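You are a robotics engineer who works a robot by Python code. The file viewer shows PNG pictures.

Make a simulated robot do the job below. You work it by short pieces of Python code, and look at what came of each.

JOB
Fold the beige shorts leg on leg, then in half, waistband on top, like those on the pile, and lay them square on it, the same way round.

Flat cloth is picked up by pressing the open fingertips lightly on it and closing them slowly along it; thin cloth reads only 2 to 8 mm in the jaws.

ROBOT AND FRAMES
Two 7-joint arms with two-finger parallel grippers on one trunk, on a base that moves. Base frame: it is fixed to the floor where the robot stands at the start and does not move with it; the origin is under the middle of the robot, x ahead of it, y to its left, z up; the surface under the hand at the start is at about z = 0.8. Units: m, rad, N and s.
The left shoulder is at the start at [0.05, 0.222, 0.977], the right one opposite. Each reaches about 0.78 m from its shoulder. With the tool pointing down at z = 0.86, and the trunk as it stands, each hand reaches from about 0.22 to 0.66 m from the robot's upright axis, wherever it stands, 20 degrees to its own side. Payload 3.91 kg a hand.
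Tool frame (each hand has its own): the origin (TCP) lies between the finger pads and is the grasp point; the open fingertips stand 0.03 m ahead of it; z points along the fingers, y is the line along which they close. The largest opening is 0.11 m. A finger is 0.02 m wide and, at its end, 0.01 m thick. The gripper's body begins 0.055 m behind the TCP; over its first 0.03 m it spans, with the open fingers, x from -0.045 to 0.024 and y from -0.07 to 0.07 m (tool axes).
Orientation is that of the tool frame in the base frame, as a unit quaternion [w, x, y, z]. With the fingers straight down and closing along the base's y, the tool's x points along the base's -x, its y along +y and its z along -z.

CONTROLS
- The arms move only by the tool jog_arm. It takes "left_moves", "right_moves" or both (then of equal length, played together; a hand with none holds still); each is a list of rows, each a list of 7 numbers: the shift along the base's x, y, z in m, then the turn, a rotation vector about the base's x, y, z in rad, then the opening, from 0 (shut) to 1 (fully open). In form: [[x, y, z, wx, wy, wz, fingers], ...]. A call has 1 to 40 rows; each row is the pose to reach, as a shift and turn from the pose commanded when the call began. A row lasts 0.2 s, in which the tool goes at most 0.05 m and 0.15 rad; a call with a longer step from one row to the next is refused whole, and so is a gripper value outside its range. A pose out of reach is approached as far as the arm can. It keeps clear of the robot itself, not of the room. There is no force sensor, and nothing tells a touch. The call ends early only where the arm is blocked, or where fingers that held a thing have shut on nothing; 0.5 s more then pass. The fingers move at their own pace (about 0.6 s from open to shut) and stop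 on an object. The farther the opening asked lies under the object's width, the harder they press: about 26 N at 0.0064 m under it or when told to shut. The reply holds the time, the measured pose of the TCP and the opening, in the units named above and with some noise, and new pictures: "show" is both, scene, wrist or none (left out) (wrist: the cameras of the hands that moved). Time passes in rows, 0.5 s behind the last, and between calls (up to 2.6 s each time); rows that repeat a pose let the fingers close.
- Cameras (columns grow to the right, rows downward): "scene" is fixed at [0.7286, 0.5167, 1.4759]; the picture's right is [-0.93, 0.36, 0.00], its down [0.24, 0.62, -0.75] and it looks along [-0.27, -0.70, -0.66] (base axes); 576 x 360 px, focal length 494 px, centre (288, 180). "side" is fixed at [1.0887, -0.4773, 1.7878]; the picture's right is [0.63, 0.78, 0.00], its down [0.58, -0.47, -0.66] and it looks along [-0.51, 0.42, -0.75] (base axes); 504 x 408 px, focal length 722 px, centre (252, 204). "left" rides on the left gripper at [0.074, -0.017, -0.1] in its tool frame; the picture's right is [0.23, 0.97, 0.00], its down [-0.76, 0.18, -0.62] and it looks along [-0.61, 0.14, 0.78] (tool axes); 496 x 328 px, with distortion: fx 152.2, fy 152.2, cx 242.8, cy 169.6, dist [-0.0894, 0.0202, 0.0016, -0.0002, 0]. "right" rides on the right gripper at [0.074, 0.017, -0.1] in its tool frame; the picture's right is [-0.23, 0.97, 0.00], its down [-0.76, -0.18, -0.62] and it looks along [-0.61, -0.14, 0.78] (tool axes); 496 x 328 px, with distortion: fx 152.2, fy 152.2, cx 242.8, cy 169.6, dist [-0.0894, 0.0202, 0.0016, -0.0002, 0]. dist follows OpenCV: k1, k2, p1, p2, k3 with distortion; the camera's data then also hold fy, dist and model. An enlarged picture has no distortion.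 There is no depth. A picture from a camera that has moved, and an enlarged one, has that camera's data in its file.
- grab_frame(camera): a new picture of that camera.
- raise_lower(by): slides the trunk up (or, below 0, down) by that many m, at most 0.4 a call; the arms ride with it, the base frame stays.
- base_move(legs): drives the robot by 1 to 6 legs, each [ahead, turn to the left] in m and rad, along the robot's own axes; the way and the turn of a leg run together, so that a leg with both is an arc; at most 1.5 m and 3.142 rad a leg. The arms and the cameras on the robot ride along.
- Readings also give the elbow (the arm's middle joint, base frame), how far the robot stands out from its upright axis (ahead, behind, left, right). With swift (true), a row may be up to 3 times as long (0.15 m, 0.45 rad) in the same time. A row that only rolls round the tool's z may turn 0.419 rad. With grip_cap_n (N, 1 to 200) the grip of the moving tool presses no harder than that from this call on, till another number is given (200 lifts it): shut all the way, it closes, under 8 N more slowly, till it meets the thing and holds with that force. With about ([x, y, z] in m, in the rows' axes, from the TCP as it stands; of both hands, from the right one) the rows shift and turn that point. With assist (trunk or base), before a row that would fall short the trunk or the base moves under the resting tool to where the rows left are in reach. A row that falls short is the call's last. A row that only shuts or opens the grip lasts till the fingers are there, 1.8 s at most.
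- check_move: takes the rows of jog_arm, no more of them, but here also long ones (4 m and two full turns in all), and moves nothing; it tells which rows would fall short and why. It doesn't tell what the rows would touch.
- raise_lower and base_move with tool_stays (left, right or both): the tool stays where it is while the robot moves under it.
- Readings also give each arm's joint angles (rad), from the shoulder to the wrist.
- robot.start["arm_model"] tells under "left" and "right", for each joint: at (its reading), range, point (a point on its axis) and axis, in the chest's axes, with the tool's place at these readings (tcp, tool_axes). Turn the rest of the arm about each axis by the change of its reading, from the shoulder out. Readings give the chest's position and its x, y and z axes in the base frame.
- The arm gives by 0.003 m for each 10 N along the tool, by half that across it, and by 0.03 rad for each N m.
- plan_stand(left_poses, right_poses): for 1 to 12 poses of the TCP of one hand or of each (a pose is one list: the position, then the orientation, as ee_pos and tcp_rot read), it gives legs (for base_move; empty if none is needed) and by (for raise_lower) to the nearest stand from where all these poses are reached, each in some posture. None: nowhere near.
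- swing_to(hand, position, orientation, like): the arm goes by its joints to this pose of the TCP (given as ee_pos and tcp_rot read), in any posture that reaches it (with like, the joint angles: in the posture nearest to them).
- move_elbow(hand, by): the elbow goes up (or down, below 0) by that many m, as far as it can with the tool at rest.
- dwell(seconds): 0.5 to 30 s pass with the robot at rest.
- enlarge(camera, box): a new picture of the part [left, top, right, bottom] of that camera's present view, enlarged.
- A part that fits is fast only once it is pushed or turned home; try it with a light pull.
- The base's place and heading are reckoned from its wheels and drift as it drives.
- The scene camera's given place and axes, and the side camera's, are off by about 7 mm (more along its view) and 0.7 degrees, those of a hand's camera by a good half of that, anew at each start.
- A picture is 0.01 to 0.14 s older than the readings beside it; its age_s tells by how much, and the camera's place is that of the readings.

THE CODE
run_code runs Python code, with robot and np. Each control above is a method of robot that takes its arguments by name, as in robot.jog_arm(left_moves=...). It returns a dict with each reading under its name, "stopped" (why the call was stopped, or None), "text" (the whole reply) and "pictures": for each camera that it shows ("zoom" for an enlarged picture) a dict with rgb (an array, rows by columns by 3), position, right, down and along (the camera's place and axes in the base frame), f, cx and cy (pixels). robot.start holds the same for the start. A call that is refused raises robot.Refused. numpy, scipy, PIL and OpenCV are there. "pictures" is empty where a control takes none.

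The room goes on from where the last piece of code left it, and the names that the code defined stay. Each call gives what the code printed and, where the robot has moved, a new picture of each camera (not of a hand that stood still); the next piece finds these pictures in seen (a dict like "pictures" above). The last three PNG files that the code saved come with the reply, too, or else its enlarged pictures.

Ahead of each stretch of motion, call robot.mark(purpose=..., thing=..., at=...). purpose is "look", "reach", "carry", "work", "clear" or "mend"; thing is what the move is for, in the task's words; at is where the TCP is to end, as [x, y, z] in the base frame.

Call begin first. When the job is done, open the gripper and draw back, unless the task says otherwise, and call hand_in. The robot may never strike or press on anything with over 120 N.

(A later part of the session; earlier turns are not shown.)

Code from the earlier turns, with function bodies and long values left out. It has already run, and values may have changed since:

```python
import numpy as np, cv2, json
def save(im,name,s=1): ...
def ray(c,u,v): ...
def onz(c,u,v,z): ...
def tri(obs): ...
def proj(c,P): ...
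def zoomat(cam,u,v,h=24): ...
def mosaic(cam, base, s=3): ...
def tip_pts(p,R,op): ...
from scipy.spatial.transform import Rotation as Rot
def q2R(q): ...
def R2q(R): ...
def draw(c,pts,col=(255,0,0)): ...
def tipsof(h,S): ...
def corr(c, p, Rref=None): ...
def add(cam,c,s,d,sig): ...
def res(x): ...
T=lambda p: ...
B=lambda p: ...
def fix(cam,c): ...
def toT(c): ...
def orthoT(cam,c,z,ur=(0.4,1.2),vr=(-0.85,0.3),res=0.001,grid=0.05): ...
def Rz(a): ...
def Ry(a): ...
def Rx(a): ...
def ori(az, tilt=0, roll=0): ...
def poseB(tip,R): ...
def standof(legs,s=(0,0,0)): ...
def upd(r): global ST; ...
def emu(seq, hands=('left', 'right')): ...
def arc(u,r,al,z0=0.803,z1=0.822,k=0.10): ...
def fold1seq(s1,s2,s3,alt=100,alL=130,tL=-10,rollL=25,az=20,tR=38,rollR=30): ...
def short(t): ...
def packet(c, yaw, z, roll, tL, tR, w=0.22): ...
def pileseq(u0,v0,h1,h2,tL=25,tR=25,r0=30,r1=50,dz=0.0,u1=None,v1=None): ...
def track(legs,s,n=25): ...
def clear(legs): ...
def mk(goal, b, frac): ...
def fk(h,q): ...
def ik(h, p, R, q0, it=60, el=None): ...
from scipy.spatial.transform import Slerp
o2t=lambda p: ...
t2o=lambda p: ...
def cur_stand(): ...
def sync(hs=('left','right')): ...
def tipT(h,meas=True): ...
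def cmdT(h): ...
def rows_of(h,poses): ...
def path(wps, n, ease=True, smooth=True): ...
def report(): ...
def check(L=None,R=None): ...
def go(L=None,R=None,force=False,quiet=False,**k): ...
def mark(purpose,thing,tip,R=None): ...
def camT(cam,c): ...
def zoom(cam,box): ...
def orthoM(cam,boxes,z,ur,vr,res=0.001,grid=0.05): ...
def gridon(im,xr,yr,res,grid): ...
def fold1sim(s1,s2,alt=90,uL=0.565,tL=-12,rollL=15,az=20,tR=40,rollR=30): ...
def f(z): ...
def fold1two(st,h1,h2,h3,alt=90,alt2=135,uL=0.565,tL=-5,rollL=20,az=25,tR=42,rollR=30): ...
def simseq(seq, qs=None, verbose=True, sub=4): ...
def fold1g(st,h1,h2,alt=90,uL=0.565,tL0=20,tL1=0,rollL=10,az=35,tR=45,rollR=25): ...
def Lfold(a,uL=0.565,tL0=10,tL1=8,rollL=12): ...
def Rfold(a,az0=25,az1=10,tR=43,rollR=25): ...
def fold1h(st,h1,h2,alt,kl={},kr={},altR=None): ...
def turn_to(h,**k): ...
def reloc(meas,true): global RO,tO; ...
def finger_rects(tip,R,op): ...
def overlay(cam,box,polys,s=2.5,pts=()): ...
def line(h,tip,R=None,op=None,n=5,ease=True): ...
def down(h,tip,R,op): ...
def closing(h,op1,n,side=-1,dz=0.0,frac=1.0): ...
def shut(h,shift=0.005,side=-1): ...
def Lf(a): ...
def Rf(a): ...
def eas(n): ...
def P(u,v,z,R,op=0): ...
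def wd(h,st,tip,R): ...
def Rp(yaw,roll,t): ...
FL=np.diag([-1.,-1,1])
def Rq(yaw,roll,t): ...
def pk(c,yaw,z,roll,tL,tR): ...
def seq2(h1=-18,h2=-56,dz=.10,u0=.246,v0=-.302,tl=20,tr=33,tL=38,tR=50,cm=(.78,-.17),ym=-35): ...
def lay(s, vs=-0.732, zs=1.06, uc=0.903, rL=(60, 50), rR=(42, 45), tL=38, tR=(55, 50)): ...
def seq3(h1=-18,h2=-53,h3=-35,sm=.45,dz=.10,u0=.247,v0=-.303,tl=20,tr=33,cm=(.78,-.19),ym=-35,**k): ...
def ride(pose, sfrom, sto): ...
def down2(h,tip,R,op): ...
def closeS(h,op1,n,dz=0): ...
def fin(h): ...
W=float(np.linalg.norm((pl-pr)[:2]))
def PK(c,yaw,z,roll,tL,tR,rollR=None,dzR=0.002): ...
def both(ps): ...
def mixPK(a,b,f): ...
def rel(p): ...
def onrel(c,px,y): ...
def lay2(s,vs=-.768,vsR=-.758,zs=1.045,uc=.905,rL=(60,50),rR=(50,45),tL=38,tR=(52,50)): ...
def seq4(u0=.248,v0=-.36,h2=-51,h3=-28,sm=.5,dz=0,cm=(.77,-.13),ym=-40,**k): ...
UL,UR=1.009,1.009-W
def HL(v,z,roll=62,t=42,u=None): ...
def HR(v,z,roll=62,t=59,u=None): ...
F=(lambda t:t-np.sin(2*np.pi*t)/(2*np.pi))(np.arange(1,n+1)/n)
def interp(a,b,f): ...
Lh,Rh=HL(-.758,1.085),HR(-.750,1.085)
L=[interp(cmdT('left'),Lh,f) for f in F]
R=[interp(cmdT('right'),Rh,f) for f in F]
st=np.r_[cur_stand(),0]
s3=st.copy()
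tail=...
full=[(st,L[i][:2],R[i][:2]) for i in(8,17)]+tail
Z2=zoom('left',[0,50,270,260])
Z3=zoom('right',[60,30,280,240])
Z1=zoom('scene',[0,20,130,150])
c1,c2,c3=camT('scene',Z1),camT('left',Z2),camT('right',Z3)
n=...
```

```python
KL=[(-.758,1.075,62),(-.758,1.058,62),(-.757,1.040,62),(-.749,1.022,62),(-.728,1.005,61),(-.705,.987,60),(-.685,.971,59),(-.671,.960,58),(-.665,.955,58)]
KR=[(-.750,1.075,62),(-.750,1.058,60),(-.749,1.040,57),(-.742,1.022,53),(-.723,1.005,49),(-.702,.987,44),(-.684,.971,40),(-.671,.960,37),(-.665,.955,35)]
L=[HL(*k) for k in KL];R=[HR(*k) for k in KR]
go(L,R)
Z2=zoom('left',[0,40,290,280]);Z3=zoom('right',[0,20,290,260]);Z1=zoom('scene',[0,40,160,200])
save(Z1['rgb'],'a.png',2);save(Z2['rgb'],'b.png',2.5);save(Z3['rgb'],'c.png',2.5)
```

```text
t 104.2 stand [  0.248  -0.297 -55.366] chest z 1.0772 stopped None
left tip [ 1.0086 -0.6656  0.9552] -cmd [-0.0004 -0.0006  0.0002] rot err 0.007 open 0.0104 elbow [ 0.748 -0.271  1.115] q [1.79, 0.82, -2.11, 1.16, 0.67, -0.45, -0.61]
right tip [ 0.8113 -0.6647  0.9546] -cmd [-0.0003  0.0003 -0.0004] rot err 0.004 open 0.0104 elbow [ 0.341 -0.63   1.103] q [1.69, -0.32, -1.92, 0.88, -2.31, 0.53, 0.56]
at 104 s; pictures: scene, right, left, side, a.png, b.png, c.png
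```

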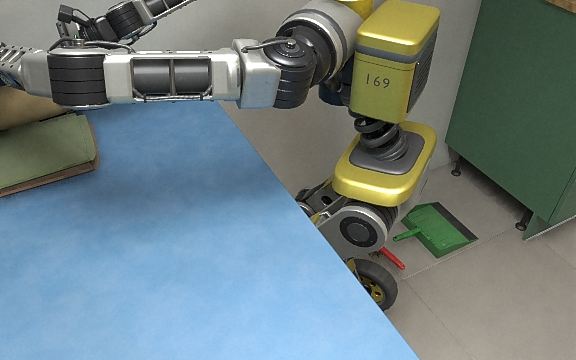

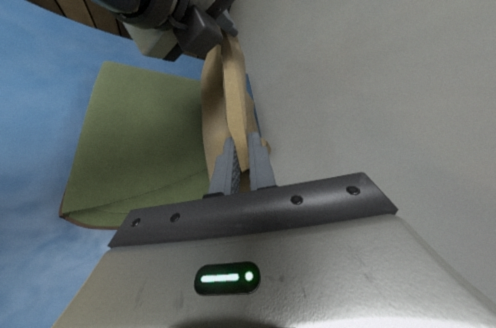

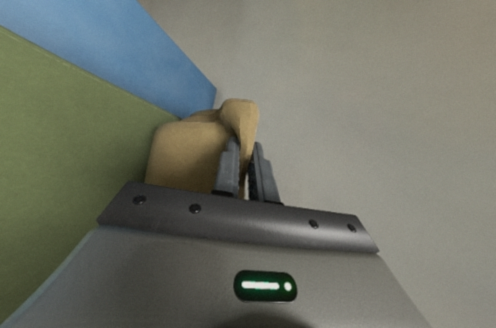

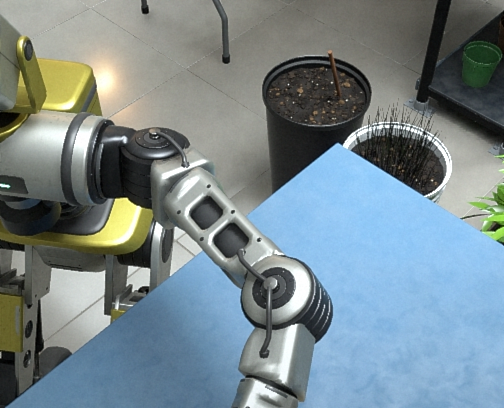

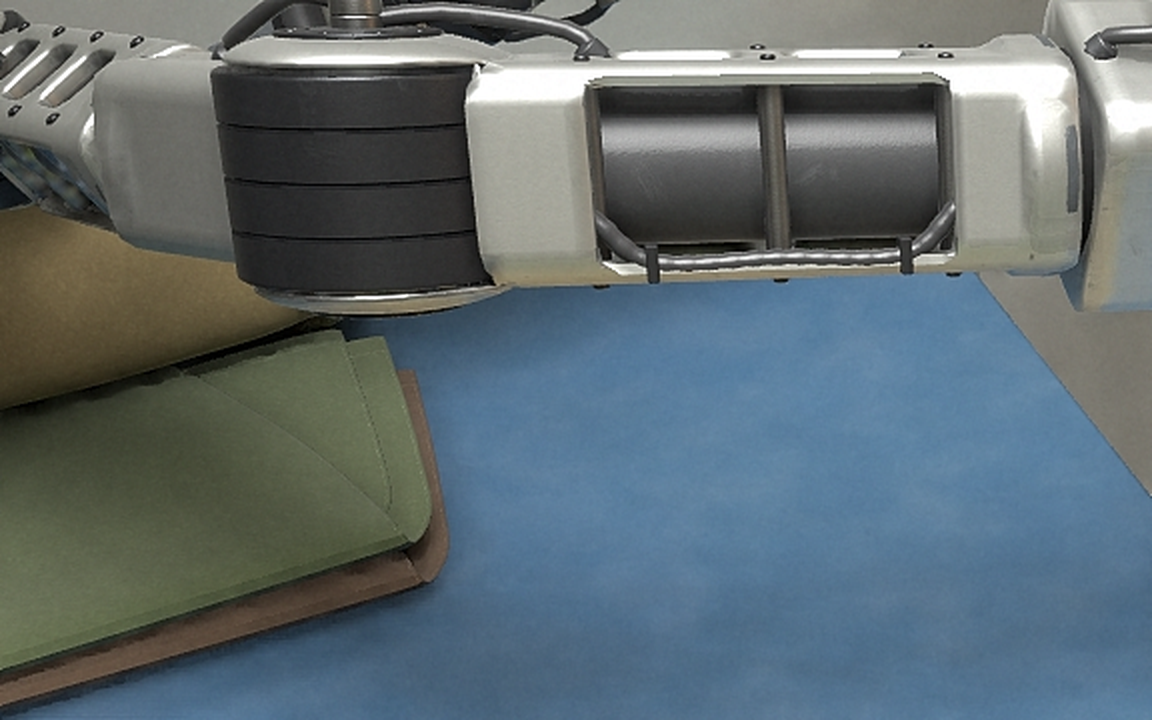

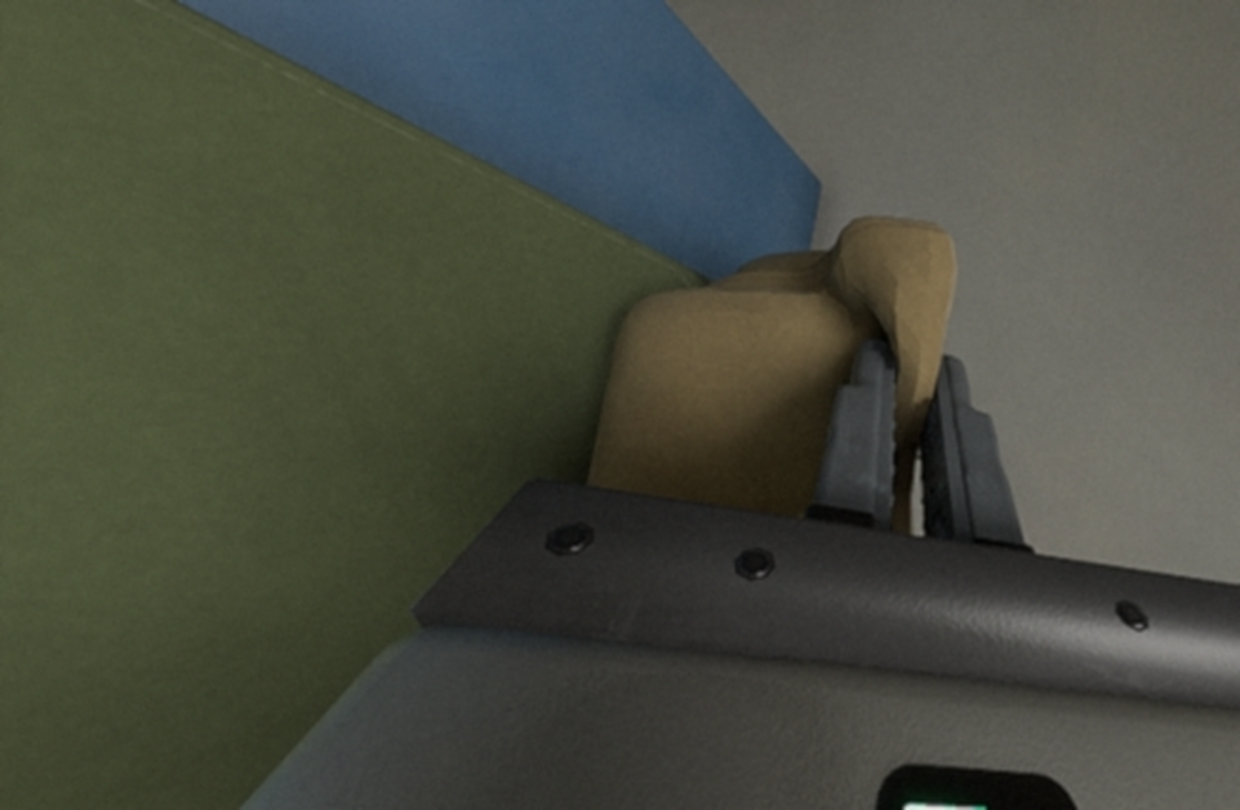

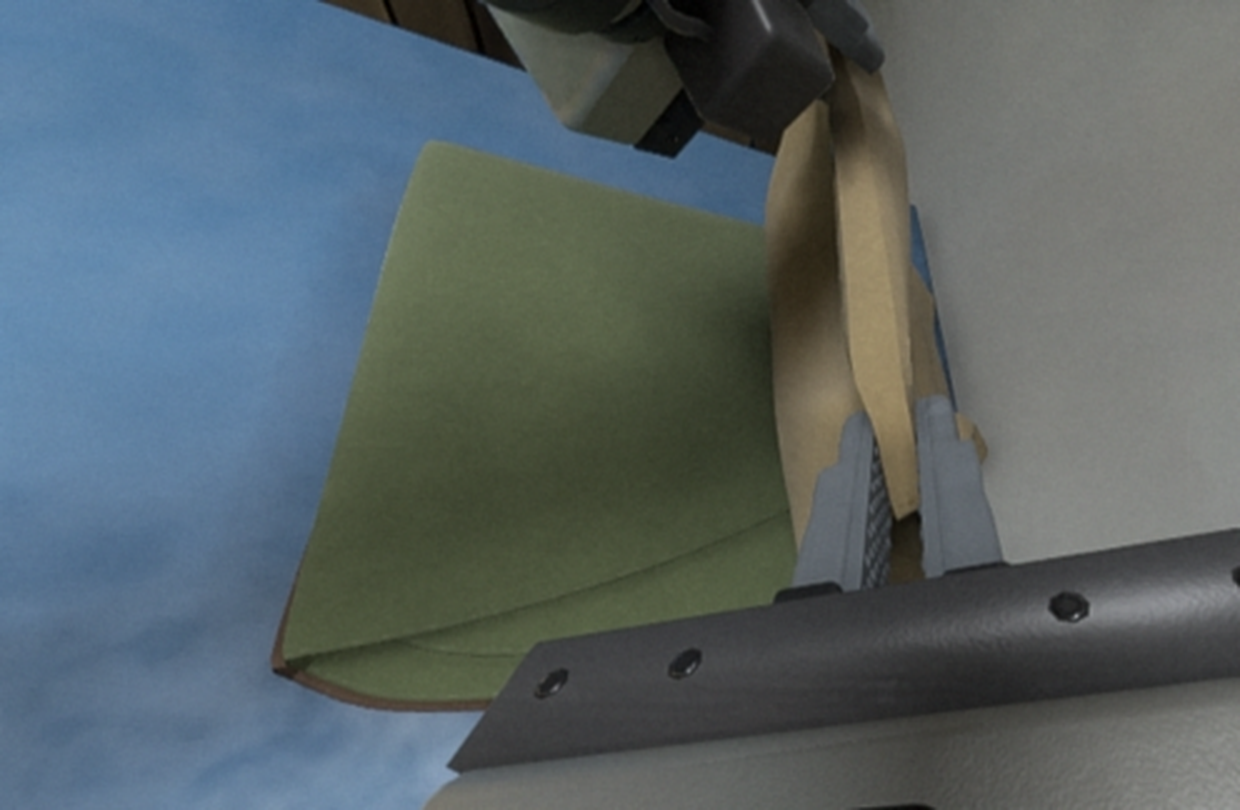

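```python
st=np.r_[cur_stand(),0]
def tailseq(h):
    s3=st.copy();s3[2]=h
    return [(st+(s3-st)*f,HL(-.665,.955,58)[:2],HR(-.665,.955,35)[:2]) for f in(.5,1)]+[(s3,HL(-.58,.89,55,40)[:2],HR(-.58,.89,38,55)[:2]),(s3,HL(-.50,.853,50,38)[:2],HR(-.50,.853,40,52)[:2]),(s3,HL(-.46,.87,50,38,UL-.03)[:2],HR(-.47,.875,40,52,UR-.045)[:2])]
for h in(-42,-40,-38): print(h,short(emu(tailseq(h))))
r=turn_to(-39.5,tool_stays='both')
```

```text
-42 OK
-40 OK
-38 OK
t 107.7 stand [  0.249  -0.299 -39.724] chest z 1.079 stopped None
left tip [ 1.0076 -0.6664  0.9552] -cmd [0. 0. 0.] rot err 0.000 open 0.0104 elbow [ 0.687 -0.303  1.097] q [1.67, 0.24, -2.15, 0.61, 1.29, -0.27, -1.1]
right tip [ 0.8111 -0.6664  0.9547] -cmd [0. 0. 0.] rot err 0.000 open 0.0104 elbow [ 0.362 -0.703  1.118] q [1.73, 0.12, -1.91, 1.31, -2.55, 0.74, 0.81]
at 108 s; pictures: scene, side
```

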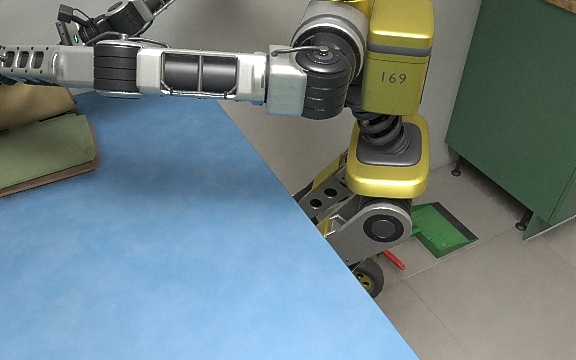

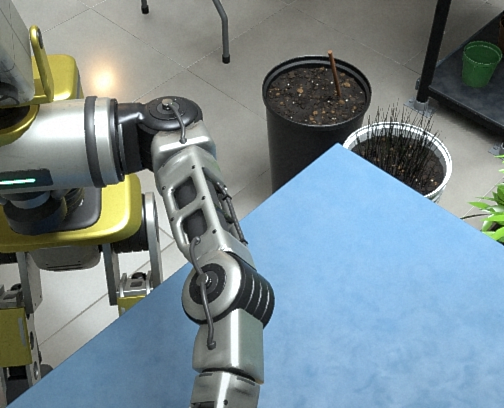

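```python
L=path([cmdT('left'),HL(-.62,.918,56,41),HL(-.57,.882,54,39),HL(-.535,.862,52,37),HL(-.521,.856,50,35)],12)
R=path([cmdT('right'),HR(-.62,.918,36,57),HR(-.57,.882,38,54),HR(-.535,.862,40,51),HR(-.523,.856,42,49)],12)
go(L,R)
a=orthoM('left',[[0,0,496,260],[100,60,330,220]],0.835,(0.65,1.2),(-0.85,-0.35),0.0007,0.05)
b=orthoM('right',[[0,0,496,260],[130,20,360,200]],0.835,(0.65,1.2),(-0.85,-0.35),0.0007,0.05)
save(np.hstack([a,b]),'a.png');save(zoom('scene',[0,60,150,210])['rgb'],'b.png',2)
```

```text
t 110.7 stand [  0.249  -0.299 -39.724] chest z 1.078 stopped None
left tip [ 1.0091 -0.521   0.8563] -cmd [ 0.0001 -0.      0.0003] rot err 0.003 open 0.0104 elbow [ 0.724 -0.179  1.1  ] q [1.71, 0.67, -2.28, 1.11, 0.93, -0.15, -0.89]
right tip [ 0.8118 -0.523   0.8562] -cmd [ 0.0003 -0.      0.0002] rot err 0.005 open 0.0104 elbow [ 0.429 -0.59   1.064] q [1.55, -0.33, -1.98, 1.11, -2.57, 1.12, 0.88]
at 111 s; pictures: scene, right, left, side, a.png, b.png
```

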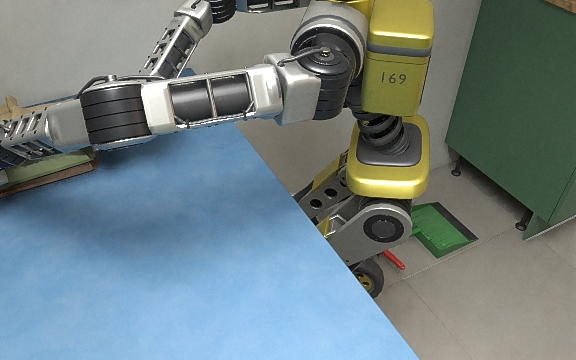

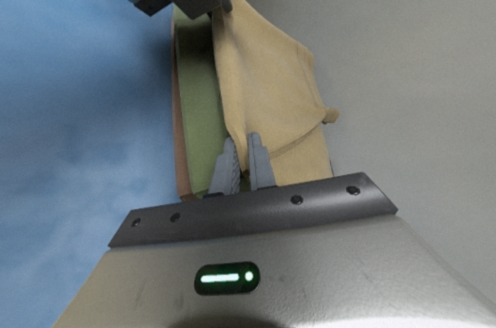

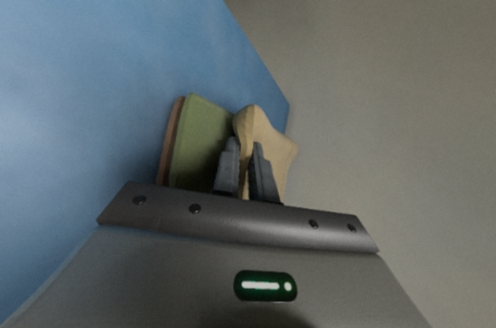

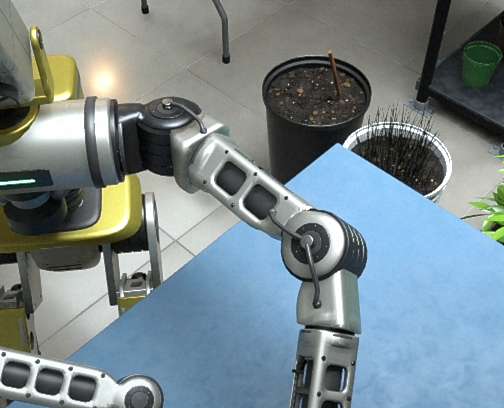

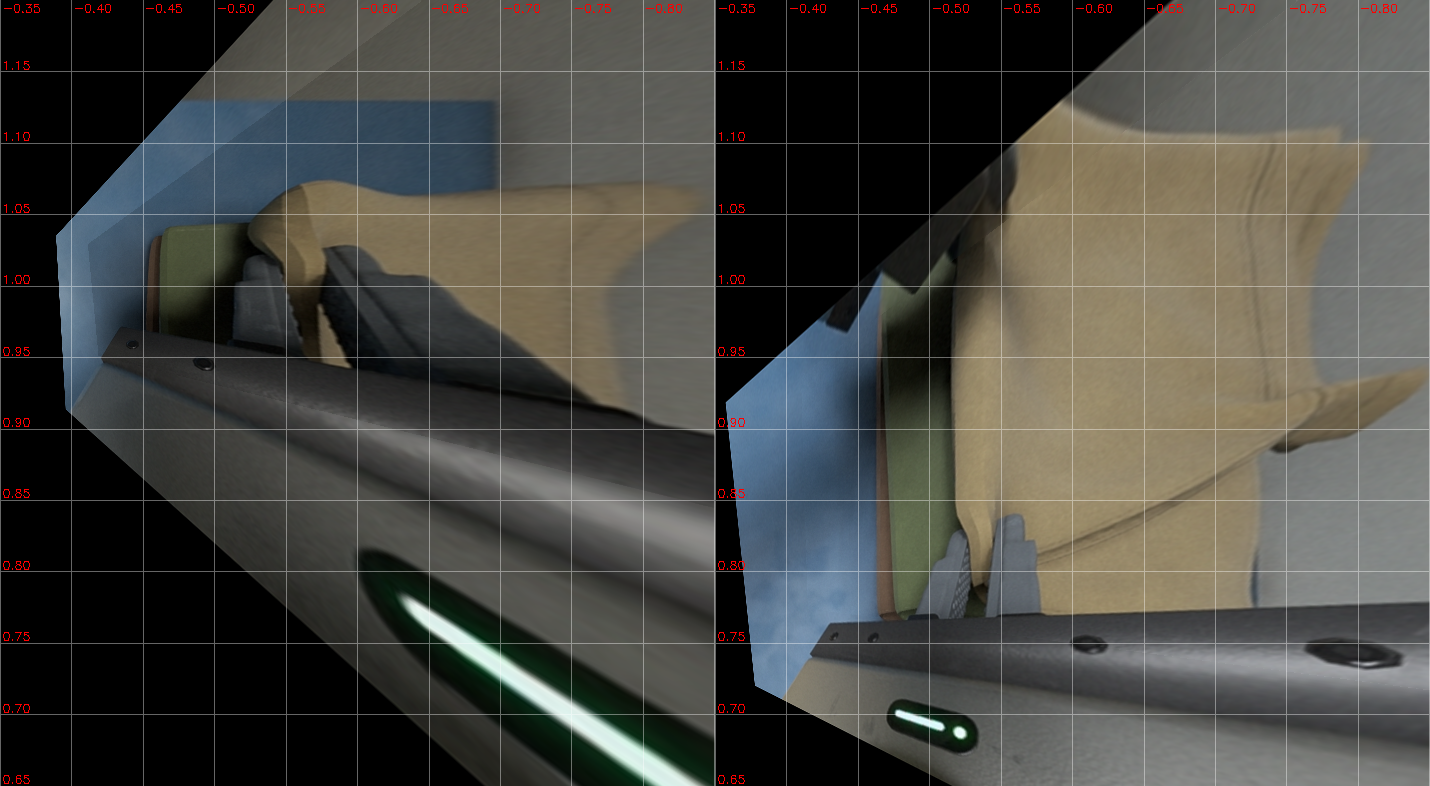

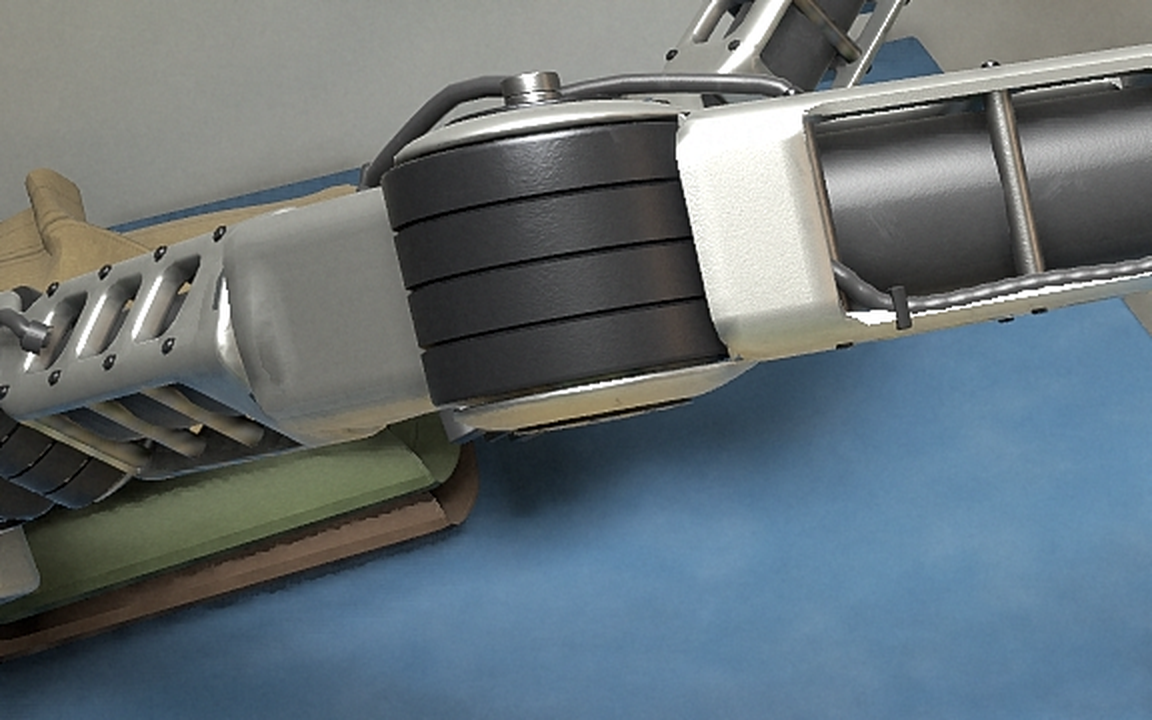

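```python
Z2=zoom('left',[140,70,320,210]);Z3=zoom('right',[130,0,380,210])
save(Z2['rgb'],'b.png',2.5);save(Z3['rgb'],'c.png',2.5)
```

```text
at 111 s; pictures: b.png, c.png
```

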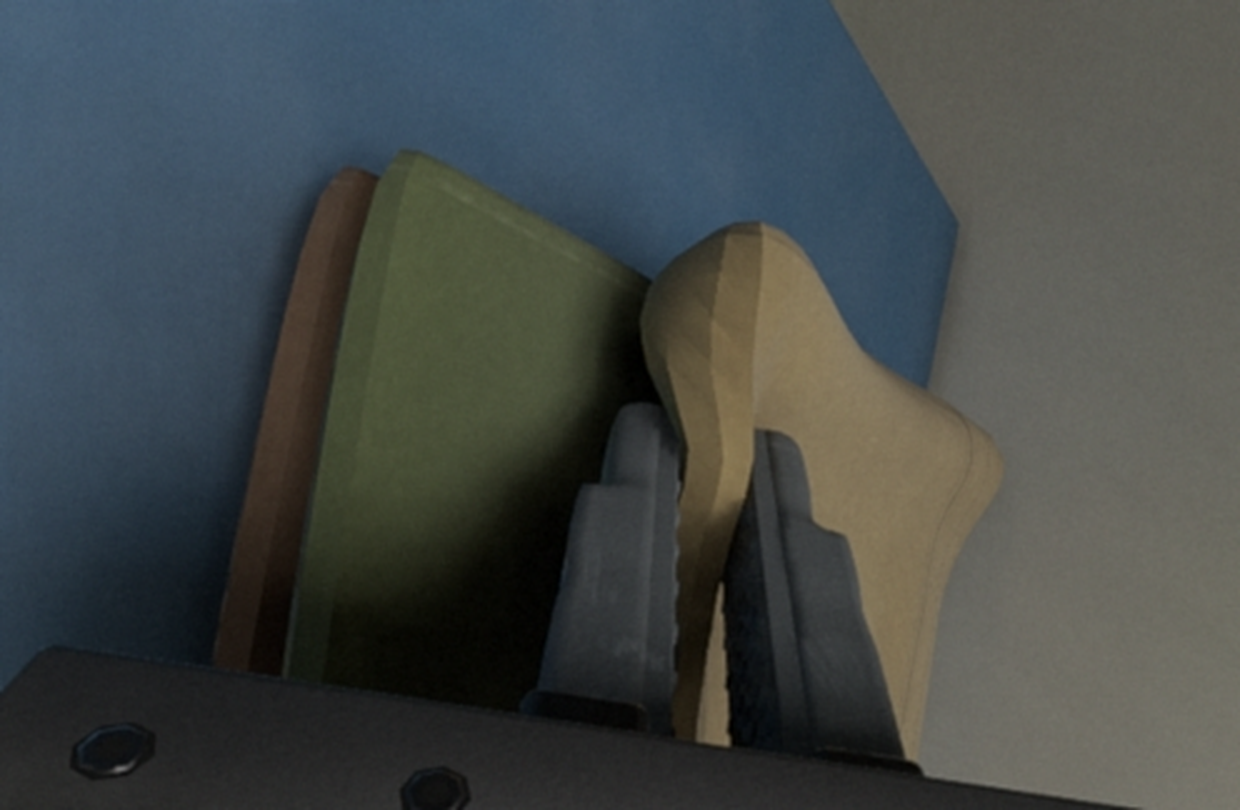

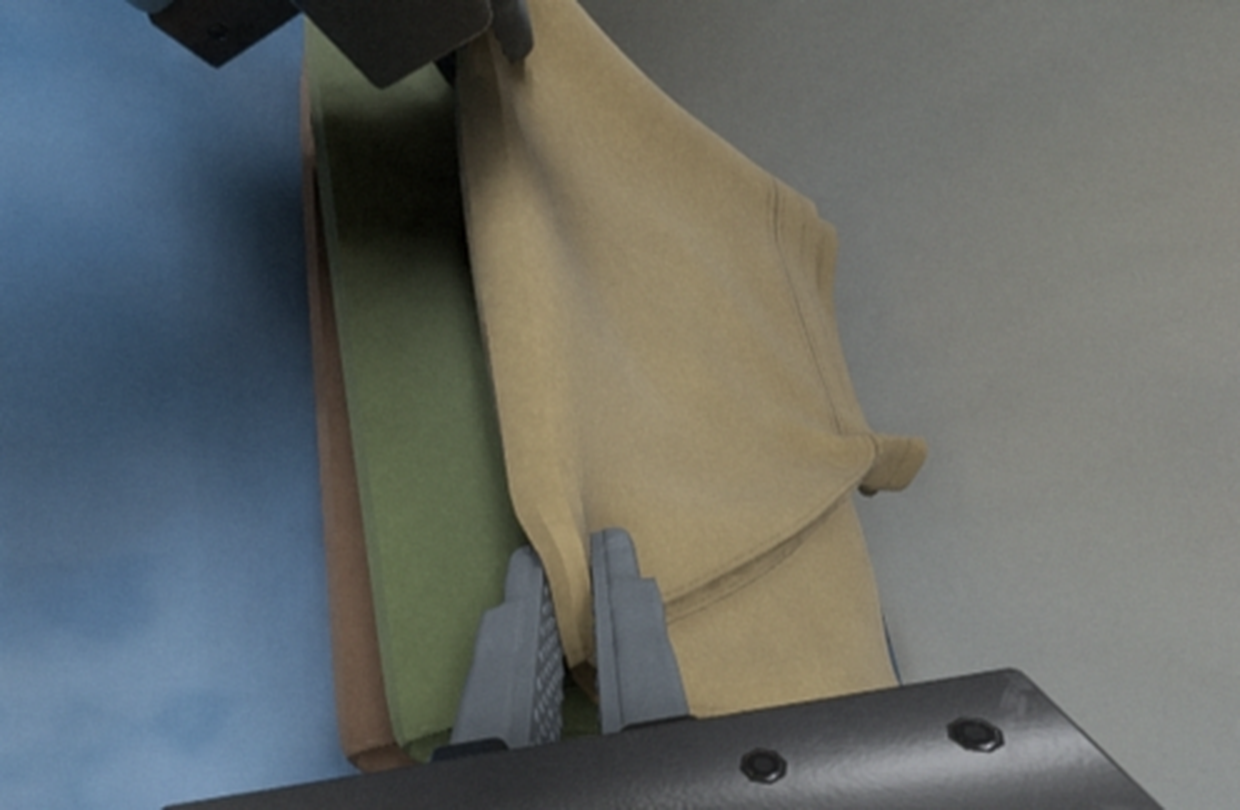

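```python
c2,c3=camT('left',Z2),camT('right',Z3);c1=camT('scene',zoom('scene',[0,60,150,210]))
for n,o in[('wb far corner',[(c2,1002/2.5,465/2.5),(c3,838/2.5,228/2.5)]),('seam far',[(c2,968/2.5,418/2.5),(c3,773/2.5,177/2.5)]),('ear',[(c1,32/2,170/2),(c3,925/2.5,438/2.5)]),('pile near fold corner',[(c1,437/2,484/2),(c3,402/2.5,745/2.5)])]:
    p,e=tri(o);print(n,np.round(p,3),np.round(e,4))
print('pile far fold corner',np.round(onz(c2,403/2.5,151/2.5,.824),3),'edge',np.round(onz(c2,288/2.5,660/2.5,.821),3),'table corner',np.round(onz(c2,958/2.5,222/2.5,.8),3))
for z in(.85,.86,.87): print(z,'fold end',np.round(onz(c2,745/2.5,223/2.5,z),3),'ridge',np.round(onz(c3,490/2.5,370/2.5,z),3),'hem',np.round(onz(c3,880/2.5,610/2.5,z-.02),3))
```

```text
wb far corner [ 1.053 -0.757  0.854] [0.0009 0.0009]
seam far [ 1.06  -0.699  0.852] [0.0009 0.0009]
ear [ 0.893 -0.738  0.874] [0.0022 0.0022]
pile near fold corner [ 0.771 -0.48   0.825] [0.0009 0.0009]
pile far fold corner [ 1.045 -0.474  0.824] edge [ 0.966 -0.471  0.821] table corner [ 1.176 -0.796  0.8  ]
0.85 fold end [ 1.058 -0.53   0.85 ] ridge [ 0.878 -0.508  0.85 ] hem [ 0.817 -0.738  0.83 ]
0.86 fold end [ 1.05  -0.515  0.86 ] ridge [ 0.868 -0.503  0.86 ] hem [ 0.813 -0.717  0.84 ]
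0.87 fold end [ 1.043 -0.499  0.87 ] ridge [ 0.858 -0.497  0.87 ] hem [ 0.809 -0.696  0.85 ]
at 111 s; pictures: 490_zoom.png
```

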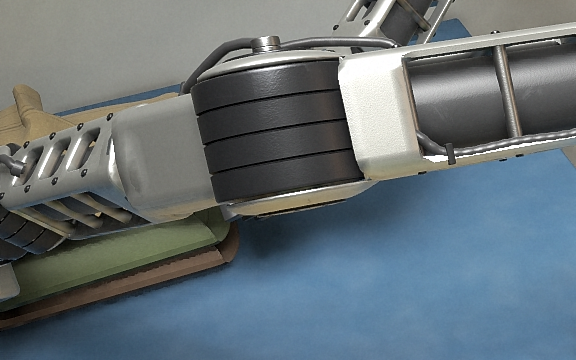

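```python
eL,eR=HL(-.501,.851,52,33,UL-.003),HR(-.504,.851,42,48,UR-.003)
L=path([cmdT('left'),eL],5);R=path([cmdT('right'),eR],5)
def release(e,out,n=8):
    tip,R_,_=e;up=R_[:,1]*np.sign(R_[2,1])
    o=[(tip+up*.004,R_,.020),(tip+up*.008,R_,.028),(tip+up*.010,R_,.032),(tip+up*.010,R_,.032)]
    return o+path([o[-1],(tip+up*.010+np.array(out[0]),R_,.032),(tip+up*.010+np.array(out[1]),R_,.032)],n)
L2=release(eL,[(-.018,.045,.012),(-.035,.075,.05)]);R2=release(eR,[(-.04,.032,.014),(-.075,.045,.055)])
print(check(L+L2,R+R2))
go(L,R)
mark('clear','folded beige shorts',L2[-1][0],L2[-1][1])
go(L2,R2)
```

```text
every row is in reach
t 112.3 stand [  0.249  -0.299 -39.724] chest z 1.0781 stopped None
left tip [ 1.0062 -0.5011  0.8506] -cmd [ 0.0002 -0.0001 -0.0004] rot err 0.005 open 0.0104 elbow [ 0.725 -0.154  1.094] q [1.7, 0.76, -2.25, 1.16, 0.9, -0.09, -0.9]
right tip [ 0.8089 -0.5042  0.8506] -cmd [ 0.0004 -0.0002 -0.0004] rot err 0.007 open 0.0104 elbow [ 0.433 -0.576  1.059] q [1.53, -0.37, -1.98, 1.08, -2.56, 1.15, 0.89]
t 115.1 stand [  0.249  -0.299 -39.724] chest z 1.0785 stopped None
left tip [ 0.971  -0.4315  0.9084] -cmd [-0.      0.0007 -0.0005] rot err 0.005 open 0.0322 elbow [ 0.704 -0.059  1.122] q [1.93, 1.07, -2.26, 1.55, 1.04, -0.25, -1.16]
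right tip [ 0.733  -0.4664  0.9127] -cmd [-0.0005  0.      0.    ] rot err 0.003 open 0.0316 elbow [ 0.424 -0.602  1.107] q [1.69, -0.28, -1.85, 1.54, -2.5, 1.47, 0.99]
at 115 s; pictures: scene, right, left, side
```

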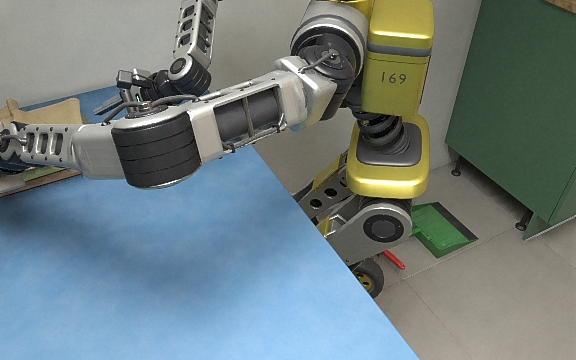

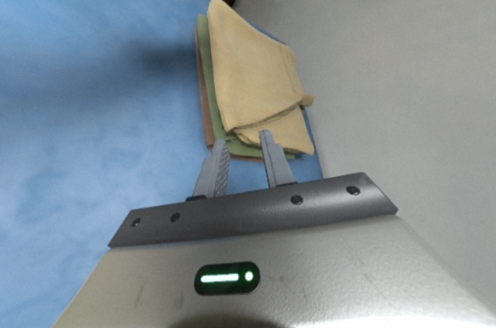

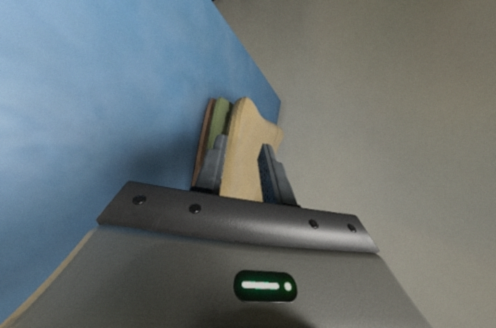

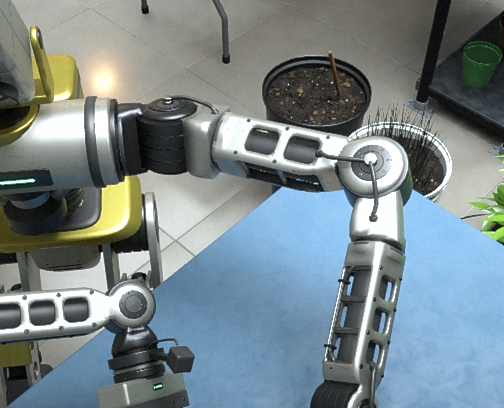

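```python
Z2=zoom('left',[180,80,300,200]);Z3=zoom('right',[170,0,340,175]);Z4=zoom('right',[205,85,325,170])
save(Z2['rgb'],'a.png',2.5);save(Z3['rgb'],'b.png',3);save(Z4['rgb'],'c.png',3)
```

```text
at 115 s; pictures: a.png, b.png, c.png
```

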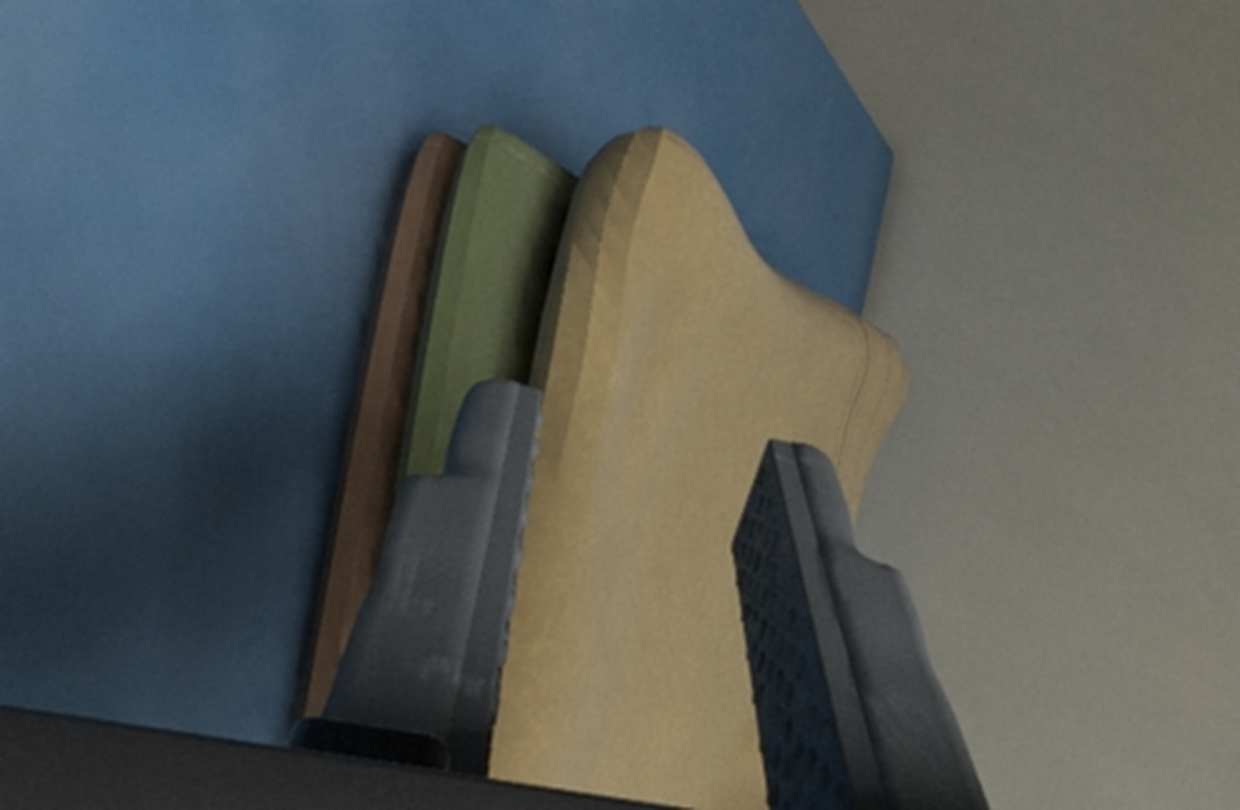

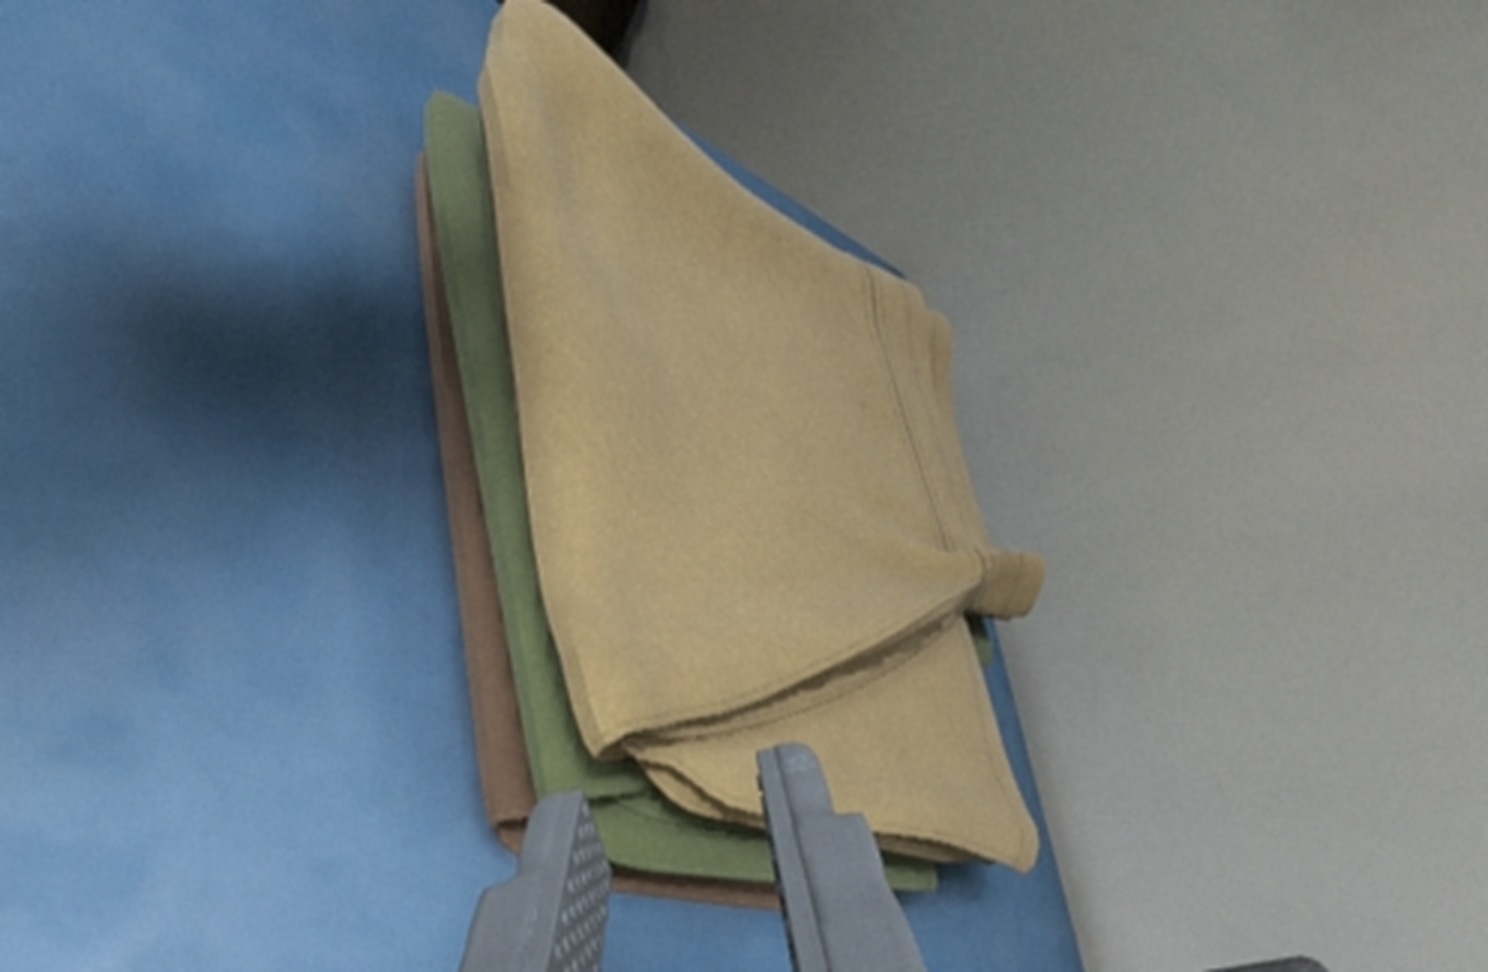

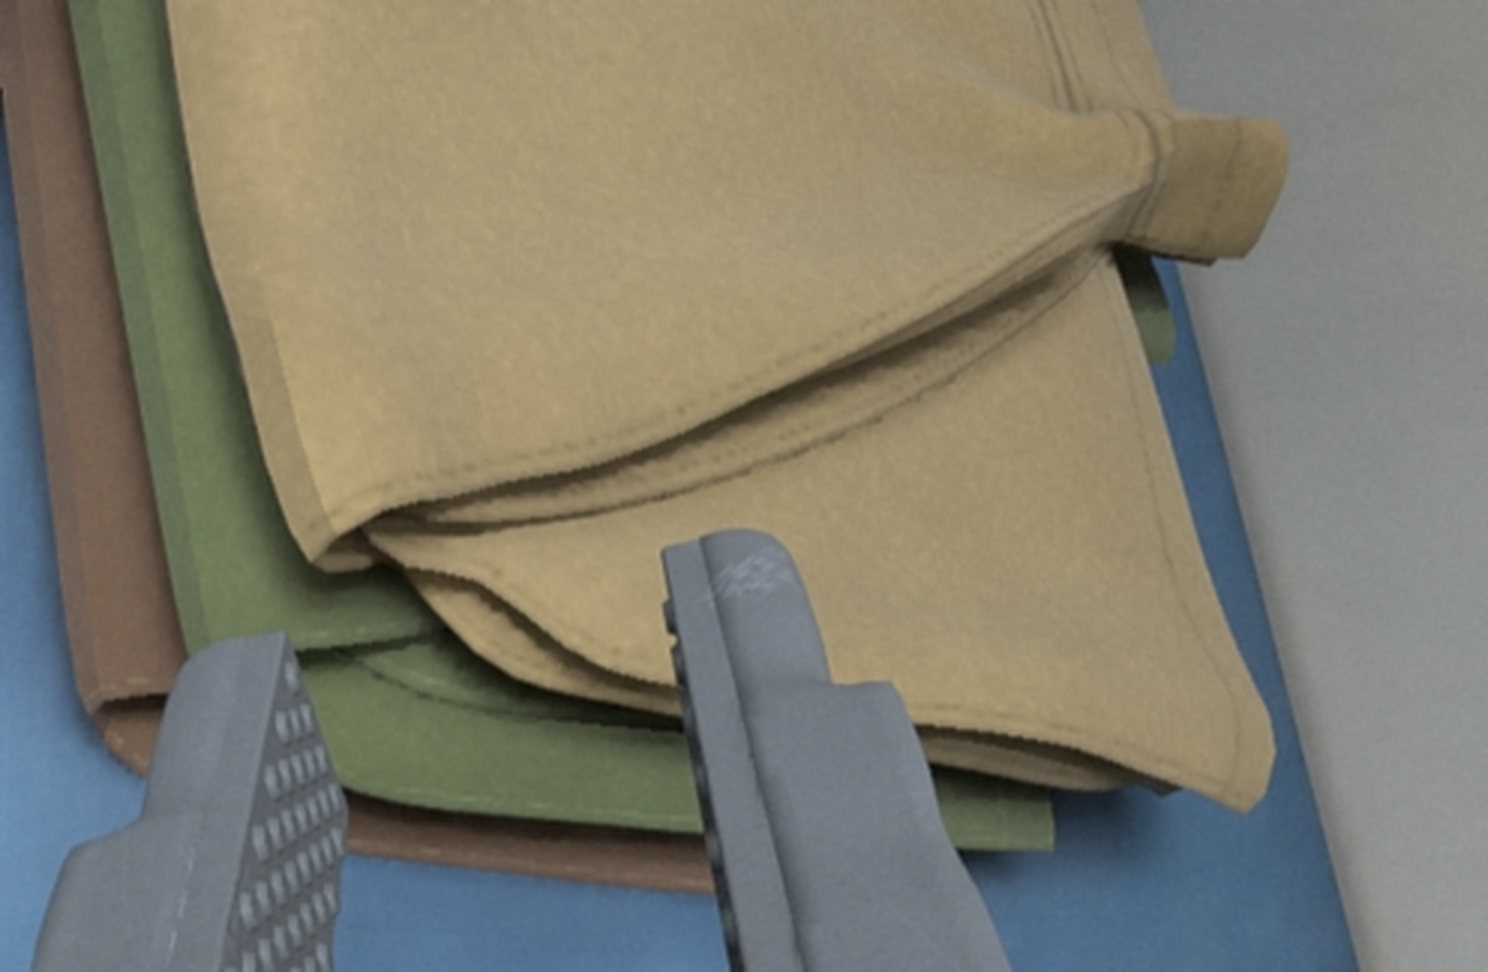

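```python
Z1=zoom('scene',[0,80,110,200]);save(Z1['rgb'],'a.png',2.5)
c1,c2,c3=camT('scene',Z1),camT('left',Z2),camT('right',Z3)
for n,o in[('fold far corner',[(c2,655/2.5,127/2.5),(c3,520/3,0/3)]),('pile far fold corner',[(c2,487/2.5,125/2.5),(c3,438/3,90/3)]),('wb far corner',[(c2,909/2.5,378/2.5),(c3,950/3,320/3)]),('seam far',[(c2,863/2.5,318/2.5),(c3,866/3,264/3)])]:
    p,e=tri(o);print(n,np.round(p,3),np.round(e,4))
for z in(.835,.845,.855): print(z,'near fold corner',np.round(onz(c3,600/3,755/3,z),3),'hem corner',np.round(onz(c3,1030/3,870/3,z),3),'mid fold',np.round(onz(c3,520/3,400/3,z),3))
```

```text
fold far corner [ 1.051 -0.493  0.86 ] [0.002 0.002]
pile far fold corner [ 1.044 -0.473  0.829] [0.0015 0.0015]
wb far corner [ 1.051 -0.736  0.852] [0.0006 0.0006]
seam far [ 1.061 -0.68   0.846] [0.0013 0.0013]
0.835 near fold corner [ 0.787 -0.497  0.835] hem corner [ 0.753 -0.715  0.835] mid fold [ 0.913 -0.486  0.835]
0.845 near fold corner [ 0.781 -0.491  0.845] hem corner [ 0.75  -0.698  0.845] mid fold [ 0.901 -0.481  0.845]
0.855 near fold corner [ 0.776 -0.485  0.855] hem corner [ 0.746 -0.681  0.855] mid fold [ 0.889 -0.476  0.855]
at 115 s; pictures: a.png
```

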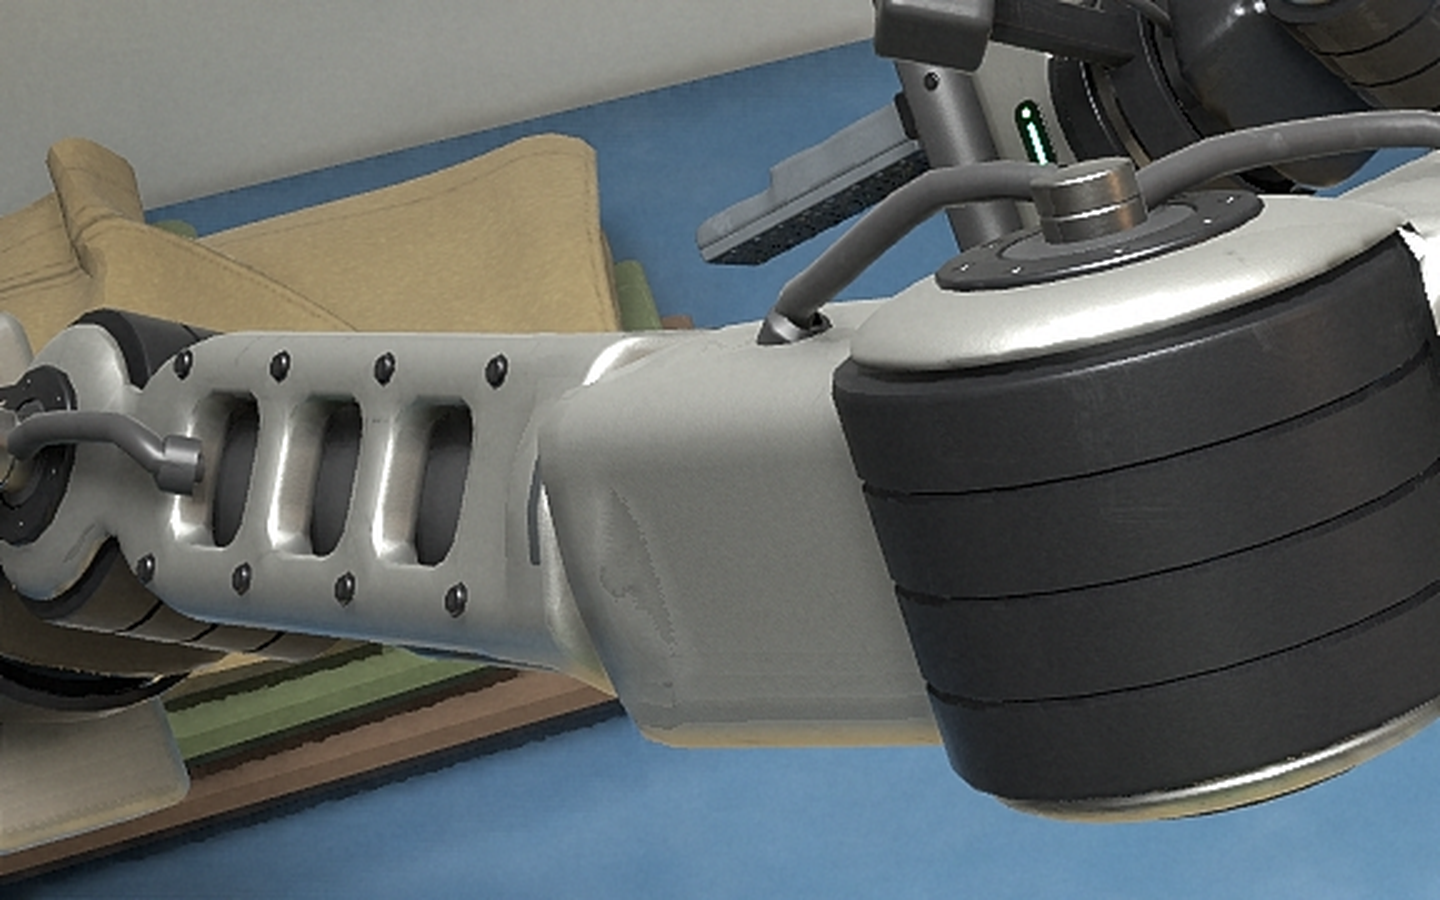

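```python
for n,o in[('ear top end',[(c1,57/2.5,140/2.5),(c3,1038/3,555/3)]),('ear outer end',[(c1,130/2.5,165/2.5),(c3,1030/3,612/3)]),('ear seam ridge',[(c1,70/2.5,236/2.5),(c3,978/3,552/3)]),('ear seam base',[(c1,88/2.5,275/2.5),(c3,945/3,548/3)]),('hem corner',[(c1,594/2.5,152/2.5),(c3,1030/3,870/3)]),('hem mid',[(c1,200/2.5,238/2.5),(c3,968/3,622/3)])]:
    p,e=tri(o);print(n,np.round(p,3),np.round(e,4))
st=np.r_[cur_stand(),0]
Rw=(np.array([.52,-.53,1.0]),ori(-30,15)@FL)
for az,t in((-50,55),(-50,50),(-45,52)):
    Rl=ori(az,t)@FL
    s=[(st,tipT('left'),Rw)]+[(st,(np.array(p),Rl),Rw) for p in((.91,-.70,.93),(.907,-.712,.875),(.885,-.712,.85))]
    print(az,t,short(emu(s)))
simseq(s)
s2=st.copy();s2[2]=-18;Rr=ori(-10,45)@FL;Lr=ride(tipT('left'),st,s2)
s=[(s2,Lr,(np.array(p),Rr)) for p in((.89,-.69,.93),(.907,-.712,.875),(.885,-.712,.85))];print(short(emu(s)));simseq(s);
```

```text
ear top end [ 0.891 -0.72   0.875] [0.0028 0.0028]
ear outer end [ 0.876 -0.732  0.857] [0.0009 0.0009]
ear seam ridge [ 0.896 -0.694  0.86 ] [0.0006 0.0006]
ear seam base [ 0.893 -0.673  0.858] [0.0007 0.0007]
hem corner [ 0.749 -0.695  0.846] [0.0004 0.0004]
hem mid [ 0.862 -0.684  0.854] [0.0012 0.0012]
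-50 55 OK
-50 50 OK
-45 52 OK
 -40  l e0.000 d0.443 el[0.71, -0.06, 1.12] q[1.9, 1.1, -2.3, 1.6, 1.0, -0.3, -1.1] r e0.000 d0.351 el[0.34, -0.73, 1.1] q[1.6, 0.2, -1.1, 2.0, -1.6, 2.0, 1.5]
 -40  l e0.000 d0.550 el[0.67, -0.33, 1.15] q[1.8, 0.1, -2.4, 0.9, 1.6, -0.5, -2.2] r e0.000 d0.351 el[0.34, -0.73, 1.1] q[1.6, 0.2, -1.1, 2.0, -1.6, 2.0, 1.5]
 -40  l e0.000 d0.561 el[0.66, -0.35, 1.11] q[1.7, 0.1, -2.4, 0.7, 1.6, -0.4, -2.2] r e0.000 d0.351 el[0.34, -0.73, 1.1] q[1.6, 0.2, -1.1, 2.0, -1.6, 2.0, 1.5]
 -40  l e0.000 d0.551 el[0.66, -0.35, 1.11] q[1.7, 0.0, -2.5, 0.8, 1.4, -0.4, -1.9] r e0.000 d0.351 el[0.34, -0.73, 1.1] q[1.6, 0.2, -1.1, 2.0, -1.6, 2.0, 1.5]
OK
 -18  l e0.000 d0.443 el[0.58, 0.1, 1.12] q[1.9, 1.1, -2.3, 1.6, 1.0, -0.3, -1.1] r e0.000 d0.527 el[0.45, -0.72, 1.09] q[1.6, 0.5, -1.6, 1.1, -1.9, 0.9, 0.6]
 -18  l e0.000 d0.443 el[0.58, 0.1, 1.12] q[1.9, 1.1, -2.3, 1.6, 1.0, -0.3, -1.1] r e0.000 d0.551 el[0.47, -0.7, 1.06] q[1.5, 0.4, -1.6, 0.8, -1.9, 0.7, 0.5]
 -18  l e0.000 d0.443 el[0.58, 0.1, 1.12] q[1.9, 1.1, -2.3, 1.6, 1.0, -0.3, -1.1] r e0.000 d0.533 el[0.45, -0.72, 1.05] q[1.5, 0.5, -1.7, 1.0, -2.0, 0.7, 0.6]
at 115 s; pictures: scene, side
```

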